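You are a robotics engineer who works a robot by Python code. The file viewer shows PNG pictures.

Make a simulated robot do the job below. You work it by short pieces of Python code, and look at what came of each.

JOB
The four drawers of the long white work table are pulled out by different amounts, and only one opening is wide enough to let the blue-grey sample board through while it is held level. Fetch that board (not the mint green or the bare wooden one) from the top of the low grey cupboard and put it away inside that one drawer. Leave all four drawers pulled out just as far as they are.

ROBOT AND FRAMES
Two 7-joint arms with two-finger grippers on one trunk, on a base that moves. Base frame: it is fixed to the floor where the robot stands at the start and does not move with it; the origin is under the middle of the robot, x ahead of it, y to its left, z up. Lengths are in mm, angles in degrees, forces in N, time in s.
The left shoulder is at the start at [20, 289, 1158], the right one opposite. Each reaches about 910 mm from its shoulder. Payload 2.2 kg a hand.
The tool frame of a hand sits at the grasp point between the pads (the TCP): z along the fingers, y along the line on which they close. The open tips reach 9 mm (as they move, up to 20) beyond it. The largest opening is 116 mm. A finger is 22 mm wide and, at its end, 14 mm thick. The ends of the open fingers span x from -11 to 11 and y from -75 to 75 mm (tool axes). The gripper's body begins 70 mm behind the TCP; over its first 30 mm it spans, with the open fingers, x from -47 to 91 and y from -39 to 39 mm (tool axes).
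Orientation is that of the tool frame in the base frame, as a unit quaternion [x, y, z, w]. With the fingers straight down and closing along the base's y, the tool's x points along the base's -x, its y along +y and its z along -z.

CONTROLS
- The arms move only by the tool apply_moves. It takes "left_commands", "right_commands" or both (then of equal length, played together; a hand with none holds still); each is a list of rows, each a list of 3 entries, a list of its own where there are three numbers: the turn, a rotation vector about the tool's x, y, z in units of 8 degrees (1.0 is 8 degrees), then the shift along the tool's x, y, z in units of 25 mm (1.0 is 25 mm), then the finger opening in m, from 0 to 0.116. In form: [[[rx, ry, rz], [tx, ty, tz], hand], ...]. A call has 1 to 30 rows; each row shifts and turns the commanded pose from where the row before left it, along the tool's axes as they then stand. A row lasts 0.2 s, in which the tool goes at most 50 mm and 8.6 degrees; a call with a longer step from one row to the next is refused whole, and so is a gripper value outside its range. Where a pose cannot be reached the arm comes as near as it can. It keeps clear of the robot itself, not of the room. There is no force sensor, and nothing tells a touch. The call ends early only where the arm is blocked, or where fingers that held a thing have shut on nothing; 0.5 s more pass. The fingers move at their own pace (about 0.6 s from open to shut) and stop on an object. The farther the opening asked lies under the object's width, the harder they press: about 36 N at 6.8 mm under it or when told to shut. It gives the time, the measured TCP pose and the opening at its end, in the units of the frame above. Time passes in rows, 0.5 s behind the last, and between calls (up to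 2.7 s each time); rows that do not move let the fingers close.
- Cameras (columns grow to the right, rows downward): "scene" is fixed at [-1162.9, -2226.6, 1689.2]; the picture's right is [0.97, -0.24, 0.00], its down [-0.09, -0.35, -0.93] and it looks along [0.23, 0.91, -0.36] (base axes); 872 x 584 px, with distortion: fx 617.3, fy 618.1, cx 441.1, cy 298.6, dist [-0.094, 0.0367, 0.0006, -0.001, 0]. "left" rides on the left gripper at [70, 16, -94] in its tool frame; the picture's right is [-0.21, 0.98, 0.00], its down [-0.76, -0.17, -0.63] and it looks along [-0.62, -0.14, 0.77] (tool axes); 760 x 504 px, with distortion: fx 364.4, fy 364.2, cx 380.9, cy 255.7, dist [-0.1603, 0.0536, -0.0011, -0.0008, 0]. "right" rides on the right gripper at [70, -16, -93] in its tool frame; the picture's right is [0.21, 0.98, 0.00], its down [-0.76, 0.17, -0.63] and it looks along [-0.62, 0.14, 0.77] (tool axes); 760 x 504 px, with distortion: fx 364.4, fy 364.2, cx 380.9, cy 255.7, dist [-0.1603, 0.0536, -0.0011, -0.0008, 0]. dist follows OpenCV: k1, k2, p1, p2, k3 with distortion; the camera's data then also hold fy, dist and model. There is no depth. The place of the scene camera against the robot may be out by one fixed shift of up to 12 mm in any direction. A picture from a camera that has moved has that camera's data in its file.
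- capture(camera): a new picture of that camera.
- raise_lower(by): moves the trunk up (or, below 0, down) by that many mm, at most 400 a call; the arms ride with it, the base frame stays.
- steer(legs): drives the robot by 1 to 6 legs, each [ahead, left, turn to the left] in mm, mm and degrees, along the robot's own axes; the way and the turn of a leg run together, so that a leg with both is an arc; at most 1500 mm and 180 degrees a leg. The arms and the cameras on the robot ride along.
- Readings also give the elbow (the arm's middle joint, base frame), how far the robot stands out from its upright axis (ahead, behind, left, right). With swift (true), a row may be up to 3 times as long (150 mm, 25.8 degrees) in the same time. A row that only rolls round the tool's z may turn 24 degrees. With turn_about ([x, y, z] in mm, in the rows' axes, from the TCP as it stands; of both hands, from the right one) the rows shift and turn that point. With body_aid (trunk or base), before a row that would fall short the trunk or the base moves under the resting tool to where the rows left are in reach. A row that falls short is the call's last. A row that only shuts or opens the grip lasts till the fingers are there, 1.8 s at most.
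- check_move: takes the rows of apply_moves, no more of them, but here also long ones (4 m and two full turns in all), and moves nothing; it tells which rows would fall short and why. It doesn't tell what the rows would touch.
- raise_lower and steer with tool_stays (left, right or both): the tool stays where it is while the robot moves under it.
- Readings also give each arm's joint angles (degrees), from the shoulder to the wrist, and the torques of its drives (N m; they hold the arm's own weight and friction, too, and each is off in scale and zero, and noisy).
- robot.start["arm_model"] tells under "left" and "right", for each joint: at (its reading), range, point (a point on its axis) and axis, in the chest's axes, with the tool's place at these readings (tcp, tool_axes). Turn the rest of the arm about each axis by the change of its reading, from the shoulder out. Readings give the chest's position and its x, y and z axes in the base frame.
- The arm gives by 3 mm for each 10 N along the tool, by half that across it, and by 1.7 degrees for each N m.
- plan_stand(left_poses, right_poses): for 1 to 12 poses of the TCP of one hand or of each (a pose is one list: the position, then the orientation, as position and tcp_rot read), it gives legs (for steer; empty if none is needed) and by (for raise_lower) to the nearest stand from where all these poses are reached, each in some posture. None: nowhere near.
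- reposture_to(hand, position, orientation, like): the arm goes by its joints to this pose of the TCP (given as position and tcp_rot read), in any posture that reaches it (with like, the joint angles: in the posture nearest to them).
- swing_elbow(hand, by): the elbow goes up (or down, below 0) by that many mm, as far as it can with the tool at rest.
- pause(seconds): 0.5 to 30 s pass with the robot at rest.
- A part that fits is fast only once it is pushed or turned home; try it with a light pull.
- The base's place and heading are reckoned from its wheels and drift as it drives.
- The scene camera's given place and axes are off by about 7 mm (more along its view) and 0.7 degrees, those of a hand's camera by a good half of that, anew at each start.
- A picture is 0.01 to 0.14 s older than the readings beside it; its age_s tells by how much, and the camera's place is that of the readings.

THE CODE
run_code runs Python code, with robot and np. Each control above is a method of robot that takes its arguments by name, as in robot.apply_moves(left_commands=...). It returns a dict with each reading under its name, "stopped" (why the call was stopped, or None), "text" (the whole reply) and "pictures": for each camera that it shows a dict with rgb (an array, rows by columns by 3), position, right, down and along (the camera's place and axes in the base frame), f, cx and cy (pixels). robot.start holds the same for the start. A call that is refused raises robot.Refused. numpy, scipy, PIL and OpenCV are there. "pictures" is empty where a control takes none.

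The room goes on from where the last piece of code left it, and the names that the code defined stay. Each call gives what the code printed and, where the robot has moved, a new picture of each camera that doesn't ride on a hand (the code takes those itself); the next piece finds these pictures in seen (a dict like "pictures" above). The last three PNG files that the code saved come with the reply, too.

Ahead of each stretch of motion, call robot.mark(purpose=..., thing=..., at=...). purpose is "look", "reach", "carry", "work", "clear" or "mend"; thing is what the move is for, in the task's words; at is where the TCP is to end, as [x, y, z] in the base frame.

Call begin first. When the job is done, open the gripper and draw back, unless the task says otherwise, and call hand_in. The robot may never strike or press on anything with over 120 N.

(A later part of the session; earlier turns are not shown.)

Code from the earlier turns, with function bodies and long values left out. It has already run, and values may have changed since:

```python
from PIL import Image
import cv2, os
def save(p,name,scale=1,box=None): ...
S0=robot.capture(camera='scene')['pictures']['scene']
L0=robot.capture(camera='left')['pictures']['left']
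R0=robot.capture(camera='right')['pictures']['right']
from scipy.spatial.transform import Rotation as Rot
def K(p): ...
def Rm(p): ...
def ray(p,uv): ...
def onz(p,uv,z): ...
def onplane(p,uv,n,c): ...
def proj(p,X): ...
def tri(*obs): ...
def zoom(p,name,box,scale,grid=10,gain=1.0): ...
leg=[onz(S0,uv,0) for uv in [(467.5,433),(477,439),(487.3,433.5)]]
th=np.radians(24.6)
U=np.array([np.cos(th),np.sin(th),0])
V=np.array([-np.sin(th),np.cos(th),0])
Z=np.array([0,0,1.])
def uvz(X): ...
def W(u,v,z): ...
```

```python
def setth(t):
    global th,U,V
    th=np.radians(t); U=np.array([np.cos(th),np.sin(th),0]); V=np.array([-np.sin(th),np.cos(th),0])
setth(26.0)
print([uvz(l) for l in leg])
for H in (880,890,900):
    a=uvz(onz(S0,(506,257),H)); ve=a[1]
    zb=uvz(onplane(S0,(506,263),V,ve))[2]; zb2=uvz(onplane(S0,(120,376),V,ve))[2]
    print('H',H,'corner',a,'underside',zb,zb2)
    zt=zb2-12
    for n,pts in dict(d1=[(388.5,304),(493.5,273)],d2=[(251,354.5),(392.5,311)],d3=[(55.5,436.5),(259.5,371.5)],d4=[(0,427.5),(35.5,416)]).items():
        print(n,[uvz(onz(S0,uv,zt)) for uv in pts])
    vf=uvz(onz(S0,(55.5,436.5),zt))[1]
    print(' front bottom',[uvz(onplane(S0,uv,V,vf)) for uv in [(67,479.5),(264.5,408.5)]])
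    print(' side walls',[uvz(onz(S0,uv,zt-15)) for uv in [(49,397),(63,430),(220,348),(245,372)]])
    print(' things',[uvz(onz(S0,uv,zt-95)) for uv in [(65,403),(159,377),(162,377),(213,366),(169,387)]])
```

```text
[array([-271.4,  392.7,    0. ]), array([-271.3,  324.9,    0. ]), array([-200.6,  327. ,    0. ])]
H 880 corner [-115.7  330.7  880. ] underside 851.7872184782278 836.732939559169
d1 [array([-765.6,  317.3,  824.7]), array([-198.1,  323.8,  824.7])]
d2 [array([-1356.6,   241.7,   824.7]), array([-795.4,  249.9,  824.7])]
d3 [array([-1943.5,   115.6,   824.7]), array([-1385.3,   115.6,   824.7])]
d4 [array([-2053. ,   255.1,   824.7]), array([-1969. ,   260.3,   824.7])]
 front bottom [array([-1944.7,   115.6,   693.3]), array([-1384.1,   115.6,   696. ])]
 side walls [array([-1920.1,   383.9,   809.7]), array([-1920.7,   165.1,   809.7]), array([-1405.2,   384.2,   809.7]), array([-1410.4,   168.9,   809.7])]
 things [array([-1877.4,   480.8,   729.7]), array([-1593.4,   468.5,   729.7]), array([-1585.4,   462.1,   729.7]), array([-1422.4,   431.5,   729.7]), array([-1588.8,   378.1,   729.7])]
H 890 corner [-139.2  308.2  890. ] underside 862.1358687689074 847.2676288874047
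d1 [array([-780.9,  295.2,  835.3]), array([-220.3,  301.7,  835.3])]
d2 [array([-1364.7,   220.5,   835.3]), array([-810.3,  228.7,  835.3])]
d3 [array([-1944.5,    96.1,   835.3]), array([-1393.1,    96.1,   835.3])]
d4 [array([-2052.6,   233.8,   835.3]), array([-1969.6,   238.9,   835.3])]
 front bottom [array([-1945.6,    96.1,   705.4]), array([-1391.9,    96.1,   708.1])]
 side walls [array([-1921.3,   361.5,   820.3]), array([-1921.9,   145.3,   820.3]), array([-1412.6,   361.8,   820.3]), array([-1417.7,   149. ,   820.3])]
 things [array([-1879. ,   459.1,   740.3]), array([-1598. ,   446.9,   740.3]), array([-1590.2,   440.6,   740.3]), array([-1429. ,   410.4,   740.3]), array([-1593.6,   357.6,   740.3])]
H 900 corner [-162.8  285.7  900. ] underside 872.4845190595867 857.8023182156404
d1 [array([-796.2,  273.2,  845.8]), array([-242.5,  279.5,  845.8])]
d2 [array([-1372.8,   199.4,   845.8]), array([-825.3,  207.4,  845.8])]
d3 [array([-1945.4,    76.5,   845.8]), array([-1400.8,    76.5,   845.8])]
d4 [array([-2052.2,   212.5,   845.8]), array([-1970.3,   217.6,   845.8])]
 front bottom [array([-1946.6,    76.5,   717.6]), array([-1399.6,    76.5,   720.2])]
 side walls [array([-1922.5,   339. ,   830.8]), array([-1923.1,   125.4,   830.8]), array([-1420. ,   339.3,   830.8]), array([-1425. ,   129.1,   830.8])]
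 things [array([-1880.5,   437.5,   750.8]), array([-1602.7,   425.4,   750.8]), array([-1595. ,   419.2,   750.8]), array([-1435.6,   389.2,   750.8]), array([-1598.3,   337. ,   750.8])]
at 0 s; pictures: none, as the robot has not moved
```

```python
def avg(cam,n=6):
    ps=[robot.capture(camera=cam)['pictures'][cam] for _ in range(n)]
    p=dict(ps[0]); p['rgb']=np.mean([q['rgb'] for q in ps],0).round().astype(np.uint8); return p
zoom(S0,'a.png',(660,110,760,235),12,10,1.5)
rp=np.array(robot.start['right_position'])
for dz in (0,70,100,150,207):
    print(dz,[proj(S0,rp+[dx,0,dz]) for dx in (-100,-50,0,50)])
print('tips',proj(S0,rp+[0,-65,-9]),proj(S0,rp+[0,65,-9]))
setth(25.5)
print('board',[uvz(onz(L0,uv,910)) for uv in [(173,233),(254,296),(363,225),(279,136.7)]])
print('mint',[uvz(onz(L0,uv,910)) for uv in [(319.5,131),(428.5,33.5),(534.5,184),(436.5,248)]])
print('cloth',[uvz(onz(L0,uv,902)) for uv in [(358.5,302),(474,243),(526,318),(428,362)]])
print('turnt',[uvz(onz(L0,uv,930)) for uv in [(220,297),(260,318),(288,350),(295,375),(280,398),(150,293),(115,325)]])
print('edge',[uvz(onz(L0,uv,901)) for uv in [(85.5,289),(150,211.5),(246,110),(360,0)]])
print('hands',uvz(robot.start['left_position']),uvz(rp))
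```

```text
0 [array([687.8, 224. ]), array([699.2, 223.3]), array([710.4, 222.6]), array([721.4, 222. ])]
70 [array([690.3, 205.5]), array([701.8, 205. ]), array([713.1, 204.4]), array([724.2, 203.9])]
100 [array([691.4, 197.5]), array([702.9, 197. ]), array([714.2, 196.5]), array([725.4, 196. ])]
150 [array([693.2, 184. ]), array([704.8, 183.6]), array([716.1, 183.1]), array([727.4, 182.7])]
207 [array([695.3, 168.4]), array([706.9, 168. ]), array([718.4, 167.7]), array([729.7, 167.4])]
tips [721.  229.3] [699.5 220.9]
board [array([ 431.9, -477. ,  910. ]), array([ 572.4, -480.2,  910. ]), array([ 574.5, -276.5,  910. ]), array([ 434.5, -274.4,  910. ])]
mint [array([ 456.8, -237.3,  910. ]), array([449.1, -97.7, 910. ]), array([649.6, -85.3, 910. ]), array([ 658.8, -225.2,  910. ])]
cloth [array([ 679.9, -372.9,  902. ]), array([ 687.6, -184.7,  902. ]), array([ 872.5, -189.4,  902. ]), array([ 873.1, -375.8,  902. ])]
turnt [array([ 534.1, -501. ,  930. ]), array([ 597.3, -488.9,  930. ]), array([ 674.8, -513.5,  930. ]), array([ 731.5, -558.4,  930. ]), array([ 770. , -642.2,  930. ]), array([ 465.4, -580.9,  930. ]), array([ 465.5, -702.5,  930. ])]
edge [array([ 398.4, -705.7,  901. ]), array([ 394. , -480.9,  901. ]), array([ 393.4, -284.1,  901. ]), array([ 391. , -129.7,  901. ])]
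hands [ 449.4 -151.8 1180.4] [ 202.1 -429.3 1136.5]
at 0 s; pictures: a.png
```

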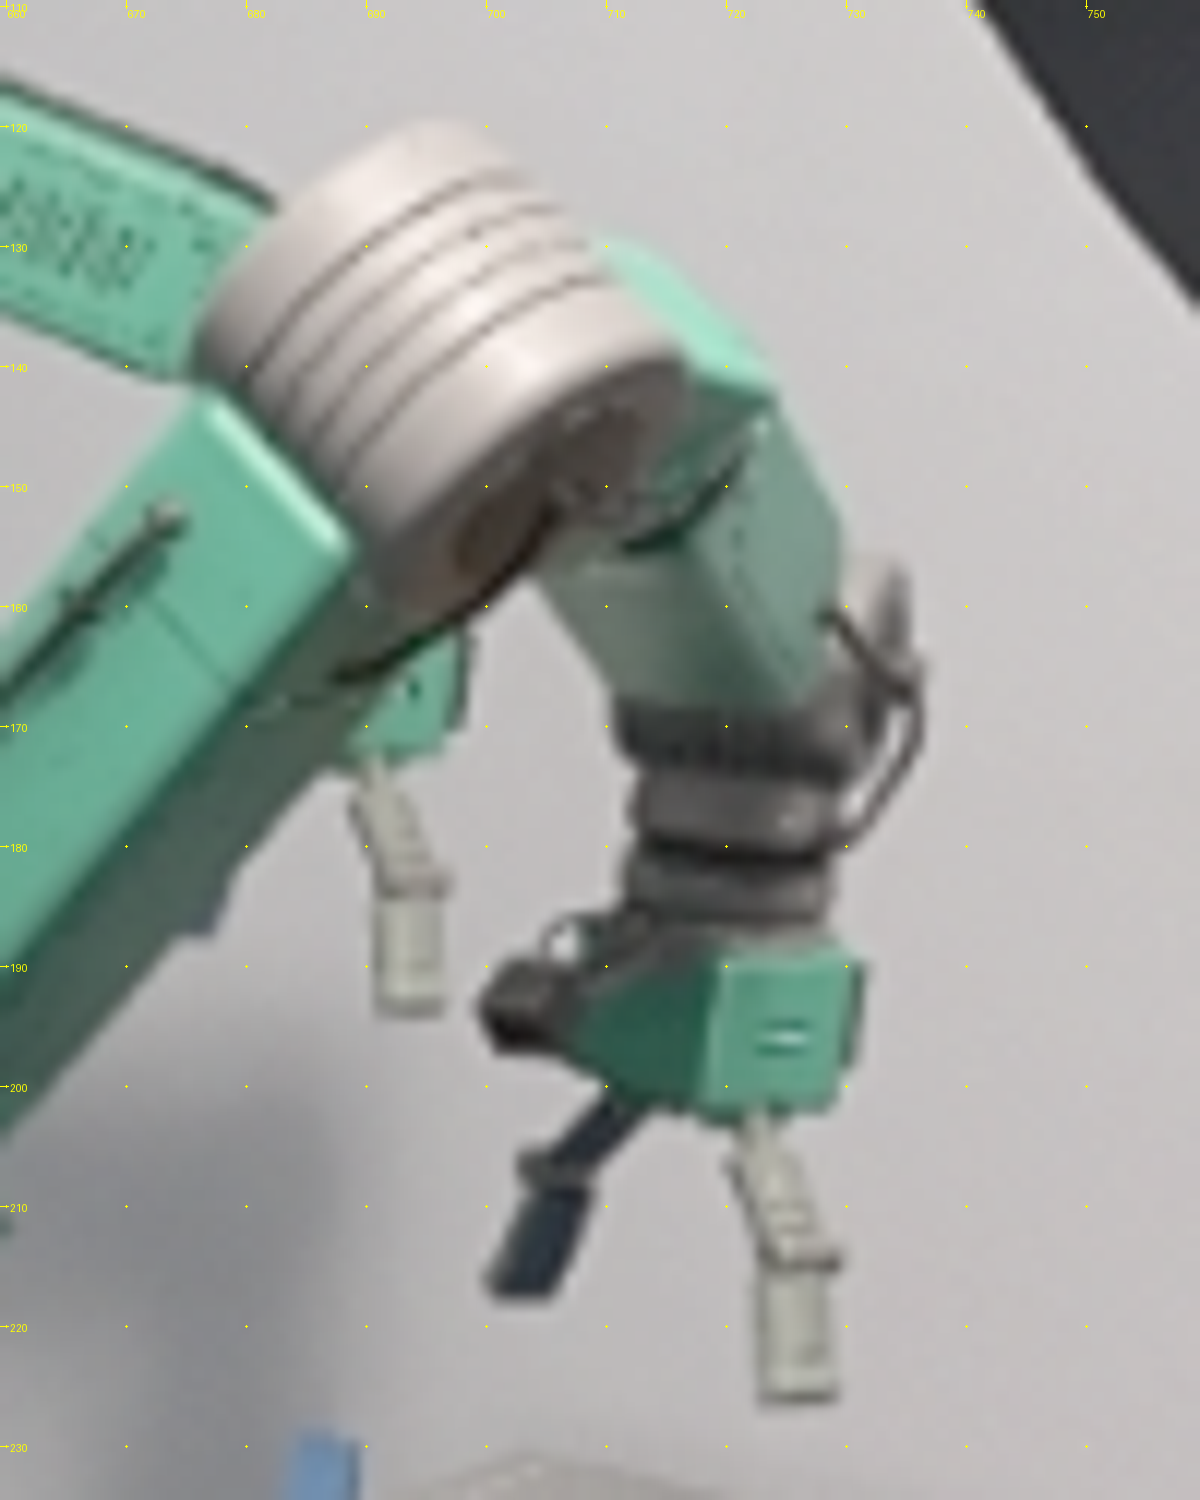

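```python
from scipy.optimize import least_squares
from scipy.ndimage import map_coordinates, gaussian_filter
def edgepts(p,a,b,n=20,w=3,sign=0,ch=None,sig=0.6):
    g=p['rgb'].astype(float); g=g.mean(2) if ch is None else g@np.array(ch,float)
    g=gaussian_filter(g,sig)
    # follow the distorted straight line
    o,da=ray(p,a);_,db=ray(p,b); out=[]
    for t in np.linspace(0,1,n):
        c=proj(p,o+100*(da*(1-t)+db*t)); c2=proj(p,o+100*(da*(1-t-.01)+db*(t+.01)))
        d=(c2-c)/np.linalg.norm(c2-c); nn=np.array([-d[1],d[0]])
        s=np.arange(-w,w+.01,.05); P=c+s[:,None]*nn
        v=map_coordinates(g,[P[:,1],P[:,0]],order=3,mode='nearest'); gr=np.gradient(v)
        i=np.argmax(gr*sign if sign else abs(gr)); out.append(P[i])
    return np.array(out)
E={}
E['under']=np.vstack([edgepts(S0,(2,409),(18,404.5),4,2,-1),edgepts(S0,(55,394),(200,352),14,2,-1),edgepts(S0,(280,328.5),(360,305.5),8,2,-1),edgepts(S0,(392,296.5),(470,274),8,2,-1)])
E['d3top']=edgepts(S0,(66,430),(243,373.5),16,2,1)
E['d3bot']=edgepts(S0,(130,457),(232,420),10,2,-1)
E['d2top']=edgepts(S0,(303,334),(378,312),8,2,1)
E['back']=edgepts(S0,(200,260),(390,220.5),12,3,1)
E['shelf']=edgepts(S0,(10,561),(450,381.5),25,3,-1)
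E['cupbot']=edgepts(S0,(645,415),(868,518),12,4,-1)
E['split']=edgepts(S0,(794,295),(757.5,460),12,3,-1)
E['doorL']=edgepts(S0,(414.5,25),(416.5,215),12,3,-1)
E['doorR']=edgepts(S0,(490,20),(484.5,240),12,3,1)
im=Image.fromarray(S0['rgb']).resize((1744,1168),Image.BICUBIC)
from PIL import ImageDraw
d=ImageDraw.Draw(im)
for k,v in E.items():
    for x,y in v: d.ellipse([2*x-1,2*y-1,2*x+2,2*y+2],fill='red')
im.save('a.png')
lp=np.array(robot.start['left_position'])
def adj(p,rv,dp):
    q=dict(p); R=Rot.from_rotvec(np.radians(rv)).as_matrix(); M=Rm(p)@R
    q['right'],q['down'],q['along']=M.T; q['position']=p['position']+Rm(p)@np.array(dp,float); return q
def res(x,pr=False):
    S=adj(S0,x[:3],x[3:6]); t=np.radians(x[6]); u=np.array([np.cos(t),np.sin(t),0]); v=np.array([-u[1],u[0],0])
    r=list(x[:3]/0.5)+list(x[3:6]/8)
    for k,pts in E.items():
        dr={'cupbot':v,'split':Z,'doorL':Z,'doorR':Z}.get(k,u)
        D=np.array([ray(S,q)[1] for q in pts]); n=np.cross(D.mean(0),dr); n/=np.linalg.norm(n)
        e=D@n*617
        if pr: print(k,e.round(1))
        r+=list(e/0.5)
    for X,uv in [(rp+[0,-70,-8],(726,226.3)),(rp+[0,64,-9],(702.7,218)),(lp+[0,-70,-8],(693.7,194))]:
        e=proj(S,X)-uv
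        if pr: print(e)
        r+=list(e/0.7)
    return np.array(r)
sol=least_squares(res,[0,0,0,0,0,0,26.],loss='soft_l1',diff_step=None,x_scale=[1,1,1,10,10,10,1]); print(sol.x.round(2).tolist()); res(sol.x,True)
```

```text
[-0.41, -0.25, -0.18, -1.0, -2.66, -0.1, 26.32]
under [ 0.  -0.   0.1 -0.1  0.1  0.1  0.1 -0.1 -0.   0.1  0.  -0.1 -0.   0.1
 -0.   0.1  0.   0.1  0.1 -0.1 -0.1  0.  -0.1 -0.  -0.1  0.   0.2  0.
 -0.  -0.1  0.1 -0.   0.  -0.3]
d3top [-0.1 -0.  -0.1 -0.  -0.   0.1  0.   0.2  0.1  0.1 -0.1  0.1 -0.  -0.2
 -0.  -0. ]
d3bot [ 0.   0.1  0.  -0.1 -0.   0.  -0.   0.1 -0.  -0. ]
d2top [ 0.   0.   0.1 -0.  -0.2 -0.1  0.   0. ]
back [-0.1  0.1 -0.1  0.1  0.   0.2  0.   0.2 -0.1 -0.1 -0.1 -0.2]
shelf [-0.   0.  -0.1 -0.1 -0.   0.1 -0.1 -0.1 -0.1 -0.  -0.1  0.   0.2  0.1
  0.1 -0.  -0.1  0.1  0.1  0.1 -0.   0.  -0.  -0.   0.1]
cupbot [-0.1 -0.   0.2  0.1 -0.   0.1 -0.1  0.1 -0.  -0.1 -0.1 -0. ]
split [-0.1 -0.1 -0.  -0.1  0.1 -0.2  0.1  0.   0.   0.2  0.1  0.1]
doorL [-0.6  0.6  0.2  0.6 -0.7 -0.3 -0.4  0.3  0.1 -0.1  0.4 -0. ]
doorR [ 0.3  0.6  0.2 -0.2 -0.2  0.3 -0.3 -0.3 -0.4  0.   0.5 -0.5]
[-0.3  0.2]
[ 0.7 -0. ]
[-0.3 -0.3]
at 0 s; pictures: a.png
```

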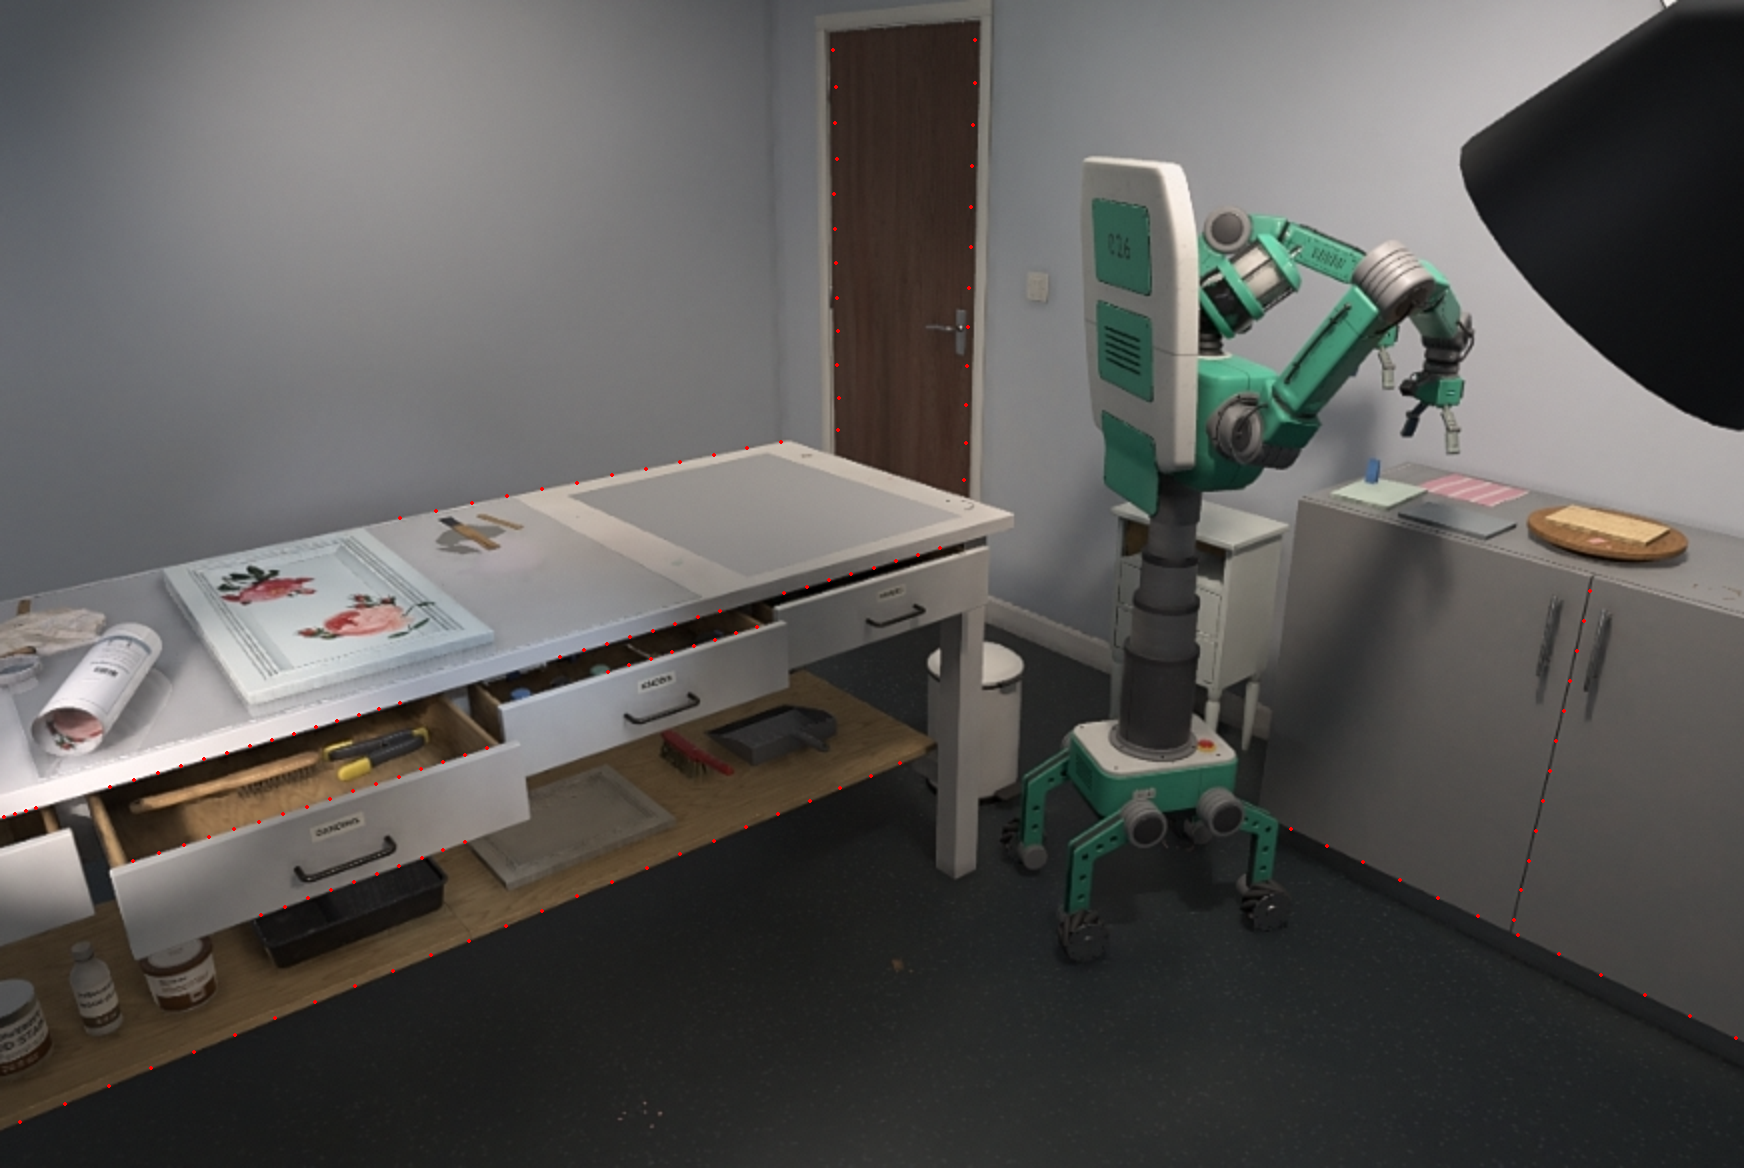

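```python
xs=sol.x.copy(); setth(xs[6]); S=adj(S0,xs[:3],xs[3:6])
print('leg',[uvz(onz(S,uv,0)) for uv in [(467.5,433),(477,439),(487.3,433.5)]])
for H in (890,900,910,920):
    a=uvz(onz(S,(506,256.7),H)); ve=a[1]
    zb=np.mean([onplane(S,q,V,ve)[2] for q in E['under']])
    print('H',H,'corner',a,'underside',zb)
    for zt in (zb-5,zb-15):
        print('  zt',round(zt),'open',ve-np.mean([uvz(onz(S,q,zt))[1] for q in E['d3top']]),[[uvz(onz(S,uv,zt))[:2].round().tolist() for uv in pts] for n,pts in dict(d1=[(388.5,304),(493.5,273)],d2=[(251,354.5),(392.5,311)],d3=[(55.5,436.5),(259.5,371.5)],d4=[(35.5,416)]).items()])
        vf=uvz(onz(S,(55.5,436.5),zt))[1]
        print('   front bottom',np.mean([onplane(S,q,V,vf)[2] for q in E['d3bot']]))
# joint fit of hand cameras
corr=[dict(L=(173,233),R=(390.7,278.7),S=(742.3,267.5)),dict(L=(254,296),R=(410,347),S=(757.7,261.2)),dict(L=(279,136.7),S=(698.7,255.8)),
dict(L=(428.5,33.3),R=(693.5,233.5),S=(664.5,246.2)),dict(L=(85.3,288.8),R=(215.3,283),S=(795,288.5)),dict(L=(94.8,294.3),R=(220.8,291.3)),dict(L=(358.5,302),R=(483,369.8),S=(745.5,252.8)),
dict(L=(319.5,131),S=(692.5,253)),dict(L=(436.3,247.8),S=(713.3,244.3)),dict(R=(736,180.5),S=(648.5,249.5)),dict(L=(428,362),S=(764,245.3)),dict(L=(474,243),R=(594,364)),dict(L=(526,318),R=(578,407),S=(727.5,236))]
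def res2(x,pr=False):
    C=dict(S=adj(S0,x[:3],x[3:6]),L=adj(L0,x[7:10],x[10:13]),R=adj(R0,x[13:16],x[16:19]))
    r=list(res(x[:7]))+list(x[7:10]/.3)+list(x[10:13]/2.5)+list(x[13:16]/.3)+list(x[16:19]/2.5)
    Xs=[]
    for c in corr:
        rs=[ray(C[k],uv) for k,uv in c.items()]; A=np.zeros((3,3));b=np.zeros(3)
        for k,(o,d) in zip(c,rs):
            M=(np.eye(3)-np.outer(d,d))*(0.1 if k=='S' else 1);A+=M;b+=M@o
        X=np.linalg.solve(A,b); Xs.append(X)
        e=np.concatenate([proj(C[k],X)-uv for k,uv in c.items()]); r+=list(e/0.5)
        if pr: print(uvz(X),e)
    z=np.array(Xs)[:,2]
    r+=list((z[[0,1,3]]-x[19])/1)+list((z[[2,7,8]]-x[19])/2.5)+list((z[[4,5,6,11,12]]-x[20])/1.5)
    return np.array(r)
sol2=least_squares(res2,list(xs)+[0]*12+[910,900],loss='soft_l1',x_scale=[1,1,1,10,10,10,1]+[1,1,1,10,10,10]*2+[10,10]); print(sol2.x.round(2).tolist()); res2(sol2.x,True);
```

```text
leg [array([-301.,  377.,    0.]), array([-300.4,  310.2,    0. ]), array([-230.6,  311.9,    0. ])]
H 890 corner [-182.3  284.1  890. ] underside 857.7191941717957
  zt 853 open 214.77663079786814 [[[-835.0, 239.0], [-298.0, 241.0]], [[-1397.0, 172.0], [-863.0, 176.0]], [[-1958.0, 57.0], [-1424.0, 53.0]], [[-1982.0, 194.0]]]
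   front bottom 724.6551529744814
  zt 843 open 196.32472873324934 [[[-821.0, 260.0], [-278.0, 262.0]], [[-1389.0, 192.0], [-849.0, 196.0]], [[-1957.0, 75.0], [-1416.0, 72.0]], [[-1981.0, 214.0]]]
   front bottom 713.1287614120257
H 900 corner [-205.4  262.1  900. ] underside 868.1218396578222
  zt 863 open 211.98259805555642 [[[-850.0, 218.0], [-320.0, 220.0]], [[-1405.0, 152.0], [-877.0, 156.0]], [[-1958.0, 38.0], [-1431.0, 34.0]], [[-1983.0, 174.0]]]
   front bottom 736.6456494902169
  zt 853 open 193.5306959909376 [[[-836.0, 239.0], [-299.0, 241.0]], [[-1397.0, 172.0], [-864.0, 175.0]], [[-1958.0, 56.0], [-1424.0, 53.0]], [[-1982.0, 193.0]]]
   front bottom 725.1192579277608
H 910 corner [-228.4  240.1  910. ] underside 878.5244851438488
  zt 874 open 209.1885653132446 [[[-865.0, 197.0], [-341.0, 199.0]], [[-1412.0, 131.0], [-892.0, 135.0]], [[-1959.0, 19.0], [-1439.0, 15.0]], [[-1983.0, 153.0]]]
   front bottom 748.6361460059522
  zt 864 open 190.73666324862572 [[[-851.0, 217.0], [-321.0, 219.0]], [[-1405.0, 151.0], [-878.0, 155.0]], [[-1959.0, 37.0], [-1431.0, 34.0]], [[-1983.0, 173.0]]]
   front bottom 737.1097544434964
H 920 corner [-251.5  218.2  920. ] underside 888.9271306298754
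  zt 884 open 206.39453257093317 [[[-880.0, 175.0], [-363.0, 177.0]], [[-1420.0, 111.0], [-906.0, 115.0]], [[-1960.0, 0.0], [-1446.0, -4.0]], [[-1984.0, 132.0]]]
   front bottom 760.6266425216879
  zt 874 open 187.94263050631437 [[[-865.0, 196.0], [-342.0, 198.0]], [[-1413.0, 131.0], [-892.0, 134.0]], [[-1959.0, 18.0], [-1439.0, 15.0]], [[-1983.0, 152.0]]]
   front bottom 749.100250959232
[-0.46, -0.29, -0.21, 1.19, -3.4, 0.57, 26.33, 0.49, 0.07, 0.05, 0.4, -0.99, 0.58, 0.15, -0.36, 0.02, -0.24, 4.44, -4.32, 908.58, 898.9]
[ 422.5 -477.6  908.8] [-0.1 -0.1  0.   0.2  0.1  0.2]
[ 561.2 -481.1  909.5] [ 0.  -0.1 -0.   0.1  0.1 -0. ]
[ 428.4 -277.5  908.5] [-0.   0.2 -0.4  0.1]
[ 445.7 -101.2  907. ] [-0.1  0.1  0.1  0.  -0.2  0.1]
[ 385.9 -706.8  896.5] [ 0.3 -0.1 -0.3 -0.1 -0.  -0.8]
[ 401.6 -707.   896.3] [-0.   0.1  0.  -0.1]
[ 670.8 -378.2  898.6] [-0.  -0.4 -0.1  0.4 -0.   0.3]
[ 450.9 -240.3  908.8] [ 0.1 -0.2  0.5 -0.1]
[ 651.7 -231.2  908.2] [-0.   0.1 -0.2  0.1]
[391.  -57.2 890.5] [ 0.2 -0.   0.3  0.3]
[ 858.7 -381.3  901.6] [ 0.  -0.1  0.1 -0.1]
[ 679.5 -193.9  911.9] [-0.7  5.6  1.9 -3.9]
[ 860.  -197.3  902.9] [ 0.  -0.3 -0.1  0.3 -0.5  0.3]
at 0 s; pictures: none, as the robot has not moved
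```

```python
corr[11]=dict(L=(358.5,302),R=(483,369.8))
sol2=least_squares(res2,sol2.x,loss='soft_l1',x_scale=[1,1,1,10,10,10,1]+[1,1,1,10,10,10]*2+[10,10]); x=sol2.x; print(x.round(2).tolist())
CAL=dict(scene=(x[:3],x[3:6]),left=(x[7:10],x[10:13]),right=(x[13:16],x[16:19])); setth(x[6])
S=adj(S0,*CAL['scene']);L=adj(L0,*CAL['left']);R=adj(R0,*CAL['right'])
def cap(c):
    global last
    last=robot.capture(camera=c); p=last['pictures'][c]; q=adj(p,*CAL[c]); q['raw']=p; return q
def ortho(p,z,u0,u1,v0,v1,s=2,grid=50):
    # picture: up = +u, left = +v
    us=np.arange(u1,u0,-1/s); vs=np.arange(v1,v0,-1/s); vv,uu=np.meshgrid(vs,us)
    P=uu.reshape(-1,1)*U+vv.reshape(-1,1)*V+z*Z
    c=(P-p['position'])@Rm(p); xx=c[:,0]/c[:,2]; yy=c[:,1]/c[:,2]; r2=xx*xx+yy*yy; k1,k2,p1,p2,_=p['dist']; f=1+k1*r2+k2*r2*r2
    X=p['f']*(xx*f+2*p1*xx*yy+p2*(r2+2*xx*xx))+p['cx']; Y=p['fy']*(yy*f+p1*(r2+2*yy*yy)+2*p2*xx*yy)+p['cy']; X[c[:,2]<=0]=-10
    im=Image.fromarray(cv2.remap(p['rgb'],X.reshape(uu.shape).astype('f4'),Y.reshape(uu.shape).astype('f4'),cv2.INTER_CUBIC)); d=ImageDraw.Draw(im)
    for u in range(int(np.ceil(u0/grid)*grid),int(u1),grid):
        d.text((2,(u1-u)*s),str(u),fill='yellow')
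        for v in range(int(np.ceil(v0/grid)*grid),int(v1),grid):
            a,b=(v1-v)*s,(u1-u)*s; d.ellipse([a-1,b-1,a+1,b+1],fill='yellow'); d.text((a,2),str(v),fill='yellow')
    return im
ortho(L,908.5,330,900,-850,-50).save('a.png')
zoom(L0,'b.png',(100,270,330,420),6,20,1.3)
zoom(S0,'c.png',(750,240,860,300),12,10,1.5)
```

```text
[-0.45, -0.29, -0.21, 1.37, -3.35, 0.16, 26.34, 0.45, 0.07, 0.02, 0.49, -1.52, 0.97, 0.11, -0.32, 0.11, -0.4, 4.42, -4.56, 908.82, 898.33]
at 0 s; pictures: a.png, b.png, c.png
```

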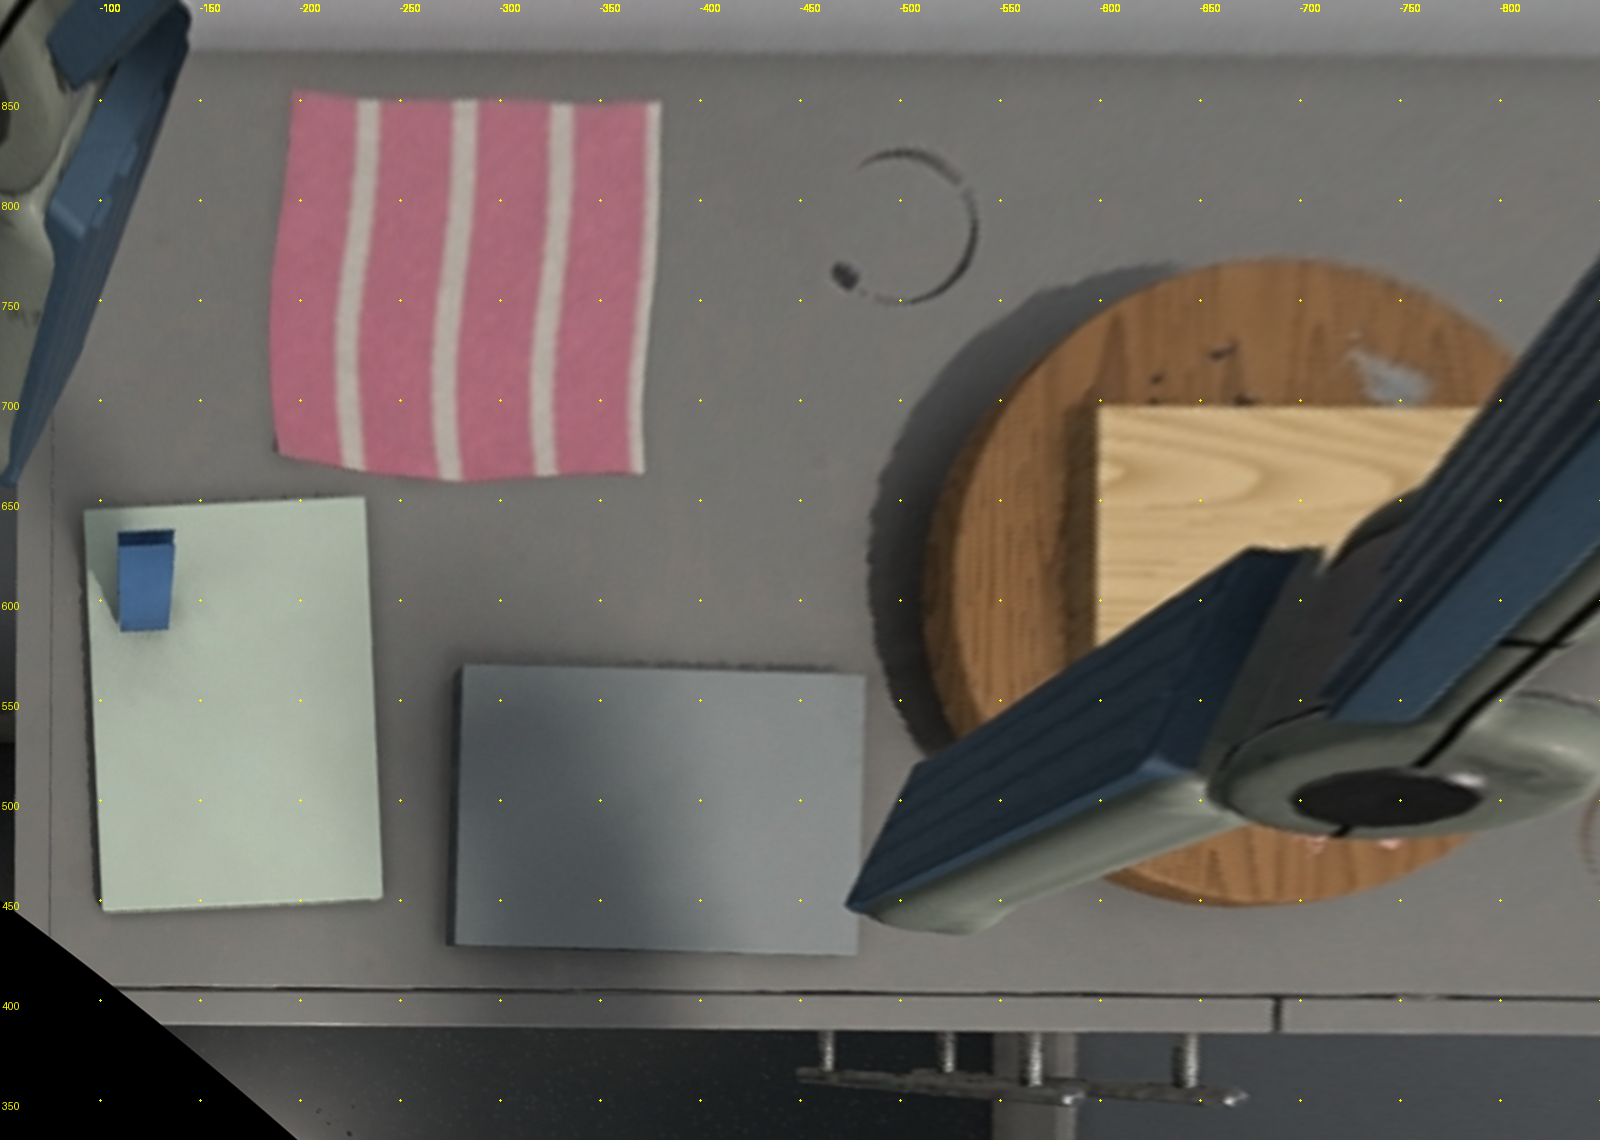

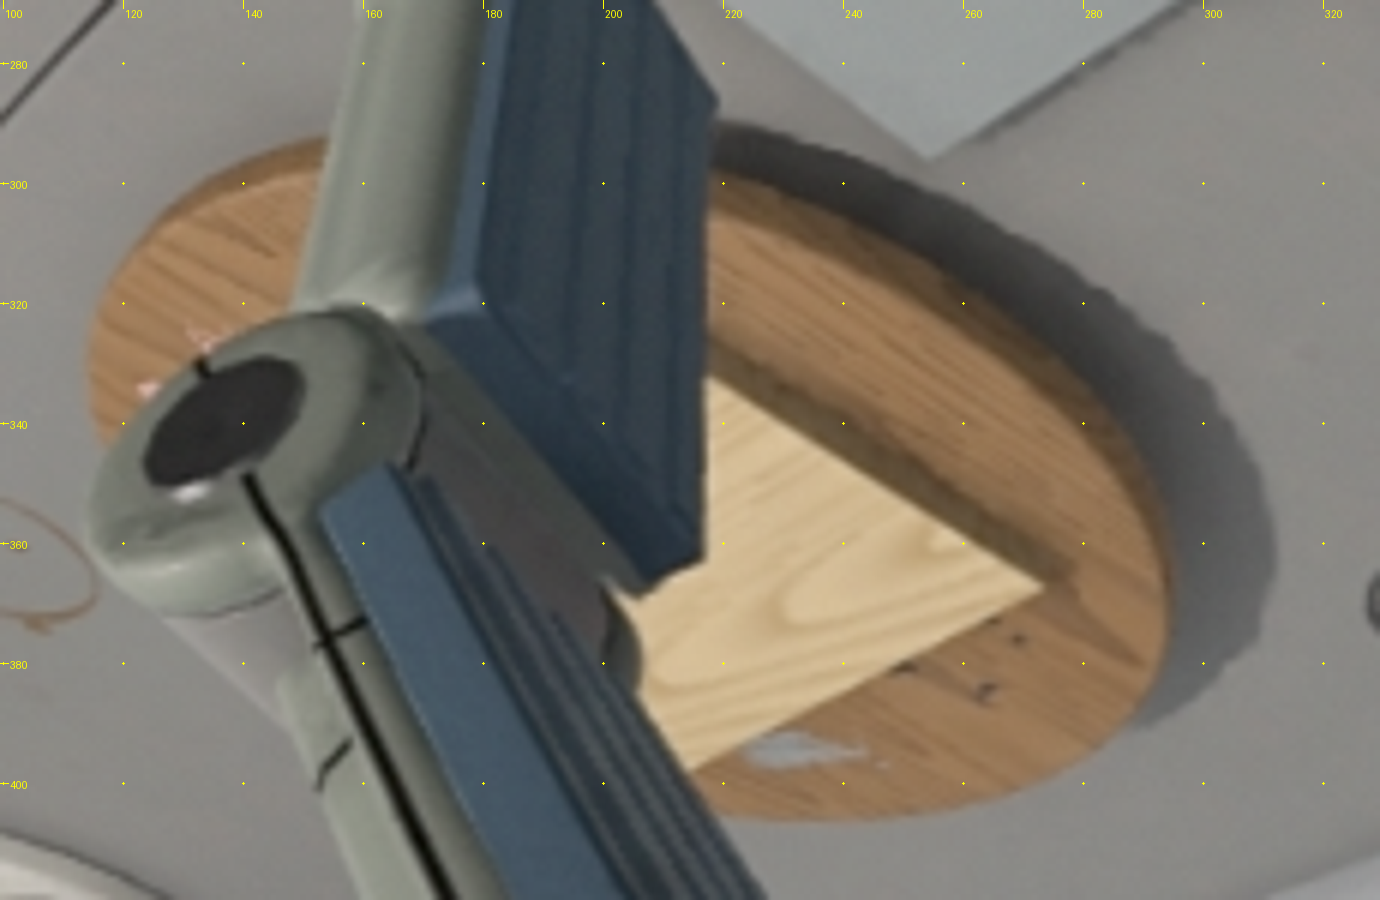

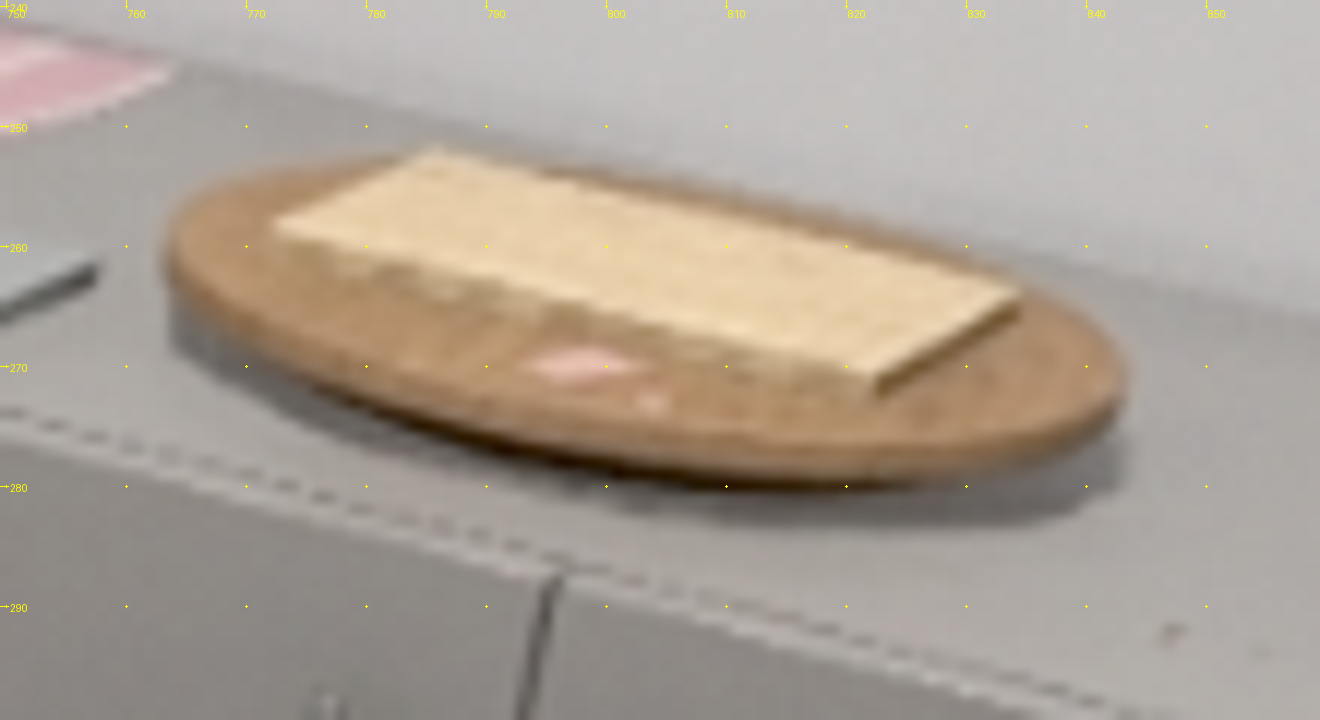

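```python
print(uvz(tri((L,(273.5,367.5)),(S,(785.8,251.7)))[0]), uvz(tri((L,(124,334)),(R,(247,347)))[0]), uvz(tri((S,(804,273)),(R,(247,347)))[0]))
for z in (926,932,938):
    P=np.array([uvz(onz(L,uv,z))[:2] for uv in [(218,304.5),(260,324),(286,353),(294,375),(280,398),(240,406.5),(150,297),(114,333)]]+[uvz(onz(R,uv,z))[:2] for uv in [(300,324),(370,345)]])
    f=least_squares(lambda c:np.linalg.norm(P-c[:2],axis=1)-c[2],[600,-650,150]); print(z,f.x,f.fun)
B0=np.array([uvz(onz(L,uv,908.5))[:2] for uv in [(173,233),(254,296),(363,225),(279,136.7)]]); print(B0)
print('edge',[uvz(onz(L,uv,896)) for uv in [(85.5,289),(150,211.5),(246,110),(360,0)]],[uvz(onz(L,uv,899)) for uv in [(150,235.5),(275,110)]])
from scipy.optimize import minimize
def r2(a): return np.array([[np.cos(a),-np.sin(a)],[np.sin(a),np.cos(a)]])
CB=np.array([[-70,-100],[70,-100],[70,100],[-70,100.]])
def clip(P,e):
    o=[]
    for a,b in zip(P,np.roll(P,-1,0)):
        if a[0]>=e:o.append(a)
        if (a[0]-e)*(b[0]-e)<0:o.append(a+(b-a)*(e-a[0])/(b[0]-a[0]))
    return np.array(o)
GG=np.array([[a,b] for a in np.linspace(-65,65,14) for b in np.linspace(-95,95,20)])
def sim(path,mu,model,c=None,a=None,e=404):
    c=B0.mean(0).copy() if c is None else np.array(c,float); a=np.radians(-1.5) if a is None else a; log=[]
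    for p in path:
        Rr=r2(a); l=Rr.T@(p-c); pen=70-l[0]
        if pen>0 and log:
            P=clip(c+CB@Rr.T,e) if model=='corner' else (c+GG@Rr.T); P=P[P[:,0]>=e-1e-6]-c
            for _ in range(8):
                A=np.vstack([np.ones(len(P)),P.T]); w=np.linalg.pinv(A)@[1,0,0]
                if w.min()>-1e-6:break
                P=P[w>0]
            if len(w)!=len(P): w=w[w>0]
            Q=P@Rr; dt=l[1]-log[-1][3]
            def cost(y):
                om=y[1]/100; vx=-pen+om*l[1]; vv=np.stack([vx-om*Q[:,1],y[0]+om*Q[:,0]],1); n=np.sqrt((vv**2).sum(1)+1e-4); return (w*n).sum(),abs((w*vv[:,0]/n).sum())
            N=0.6
            for _ in range(3):
                y=minimize(lambda y:cost(y)[0]+mu*N*np.sqrt((y[0]+y[1]/100*70-dt)**2+1e-4),[0,0],method='BFGS').x; N=cost(y)[1]
            om=y[1]/100; c=c+Rr@np.array([-pen+om*l[1],y[0]]); a+=om; l=r2(a).T@(p-c)
        log.append([c[0],c[1],np.degrees(a),l[1]])
    return np.array(log)
for p0,p1 in [((565,-462),(450,-462)),((565,-462),(445,-490)),((565,-462),(440,-505)),((569,-298),(455,-298)),((569,-298),(450,-275))]:
    for model in ('corner','uni'):
        for mu in (0.4,1.0):
            lg=sim(np.linspace(p0,p1,50),mu,model)
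            cs=np.array([l[:2]+CB@r2(np.radians(l[2])).T for l in lg])
            print(p0,p1,model,mu,lg[-1],'vmax',cs[:,:,1].max().round(),'tt',(np.linalg.norm(cs[:,1]-[603,-645],axis=1).min()-150).round())
```

```text
[ 665.5 -549.5  947.1] [ 470.4 -690.2  939.9] [ 479.8 -697.9  932.8]
926 [ 599.6 -661.1  154.1] [ 2.   2.7 -4.  -1.1  2.8 -0.4  2.8 -1.1 -1.7 -2. ]
932 [ 595.6 -651.9  151.7] [ 1.8  2.7 -3.8 -0.9  2.9 -0.5  2.2 -1.9  1.  -3.6]
938 [ 591.5 -642.8  149.4] [ 1.5  2.6 -3.5 -0.6  3.  -0.6  1.5 -2.8  3.9 -5. ]
[[ 422.7 -477.9]
 [ 561.8 -482.3]
 [ 567.3 -281. ]
 [ 428.3 -277.3]]
edge [array([ 386.1, -708.4,  896. ]), array([ 384.9, -485. ,  896. ]), array([ 387.1, -288.1,  896. ]), array([ 386.9, -132.7,  896. ])] [array([ 404.5, -517.3,  899. ]), array([ 407. , -263.6,  899. ])]
(565, -462) (450, -462) corner 0.4 [ 430.2 -357.1  -30.3  -80.5] vmax -235.0 tt 19.0
(565, -462) (450, -462) corner 1.0 [ 430.3 -357.   -30.3  -80.7] vmax -235.0 tt 19.0
(565, -462) (450, -462) uni 0.4 [ 450.2 -358.   -42.4  -76.9] vmax -237.0 tt 19.0
(565, -462) (450, -462) uni 1.0 [ 450.9 -355.1  -41.4  -80.8] vmax -233.0 tt 19.0
(565, -462) (445, -490) corner 0.4 [ 429.  -382.2  -31.5  -83.6] vmax -260.0 tt 18.0
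(565, -462) (445, -490) corner 1.0 [ 429.2 -383.5  -32.1  -81.8] vmax -260.0 tt 18.0
(565, -462) (445, -490) uni 0.4 [ 455.9 -372.2  -41.5  -95.4] vmax -251.0 tt 18.0
(565, -462) (445, -490) uni 1.0 [ 454.7 -380.5  -44.6  -84.8] vmax -254.0 tt 18.0
(565, -462) (440, -505) corner 0.4 [ 429.4 -390.3  -32.1  -91.5] vmax -268.0 tt 18.0
(565, -462) (440, -505) corner 1.0 [ 430.5 -394.9  -34.4  -85.6] vmax -269.0 tt 18.0
(565, -462) (440, -505) uni 0.4 [ 458.7 -376.8  -41.  -109.1] vmax -255.0 tt 18.0
(565, -462) (440, -505) uni 1.0 [ 457.5 -389.2  -45.3  -93.8] vmax -260.0 tt 18.0
(569, -298) (455, -298) corner 0.4 [ 430.3 -403.8   27.    83. ] vmax -278.0 tt 19.0
(569, -298) (455, -298) corner 1.0 [ 430.5 -404.3   27.    83.6] vmax -278.0 tt 19.0
(569, -298) (455, -298) uni 0.4 [ 449.2 -401.8   39.1   76.9] vmax -275.0 tt 19.0
(569, -298) (455, -298) uni 1.0 [ 450.  -407.    37.3   83.7] vmax -278.0 tt 18.0
(569, -298) (450, -275) corner 0.4 [ 428.4 -382.2   28.4   84. ] vmax -261.0 tt 19.0
(569, -298) (450, -275) corner 1.0 [ 428.4 -382.    28.5   83.8] vmax -261.0 tt 19.0
(569, -298) (450, -275) uni 0.4 [ 453.4 -389.6   39.3   90.8] vmax -267.0 tt 19.0
(569, -298) (450, -275) uni 1.0 [ 452.9 -385.4   40.8   85.4] vmax -264.0 tt 19.0
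at 0 s; pictures: none, as the robot has not moved
```

```python
st=robot.start
def pose(r,h): return np.array(r[h+'_position'],float),Rot.from_quat(r[h+'_tcp_rot']).as_matrix()
ims=[]
for h,p0,p1 in (('left',L0,L),('right',R0,R)):
    t,M=pose(st,h)
    print(h,'cam in tool',(p0['position']-t)@M,(p1['position']-t)@M)
    row=[]
    for y in (-57.2,57.2):
        P=np.array([t+M@[xx,y,9] for xx in (11,-11)])
        a=proj(p0,P); print(y,a.tolist(),proj(p1,P).round(1).tolist())
        c=a.mean(0).astype(int); zoom(p0,'t.png',(c[0]-50,c[1]-50,c[0]+50,c[1]+130),7,20,1.6); row.append(np.array(Image.open('t.png')))
    Image.fromarray(np.hstack(row)).save(h+'.png')
os.remove('t.png')
```

```text
left cam in tool [ 71.7  15.9 -92.8] [ 72.1  16.5 -91.1]
-57.2 [[218.06003999042744, 238.10093621910409], [244.67282585729998, 282.03110462659646]] [[215.1, 245.1], [242.1, 288.9]]
57.2 [[549.4941198461277, 175.64263223938775], [545.7600672368892, 230.96152577144093]] [[548.9, 182.5], [545.2, 237.8]]
right cam in tool [ 69.  -14.3 -92.3] [ 68.4 -14.6 -98.7]
-57.2 [[204.92420140509745, 167.89955637765132], [209.46071659128143, 224.93937679086878]] [[215.2, 158.9], [218.7, 214.8]]
57.2 [[542.7688402186318, 231.3039841477712], [516.0581678464358, 276.5087893421054]] [[540.5, 220.4], [515.2, 265.3]]
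at 0 s; pictures: left.png, right.png
```

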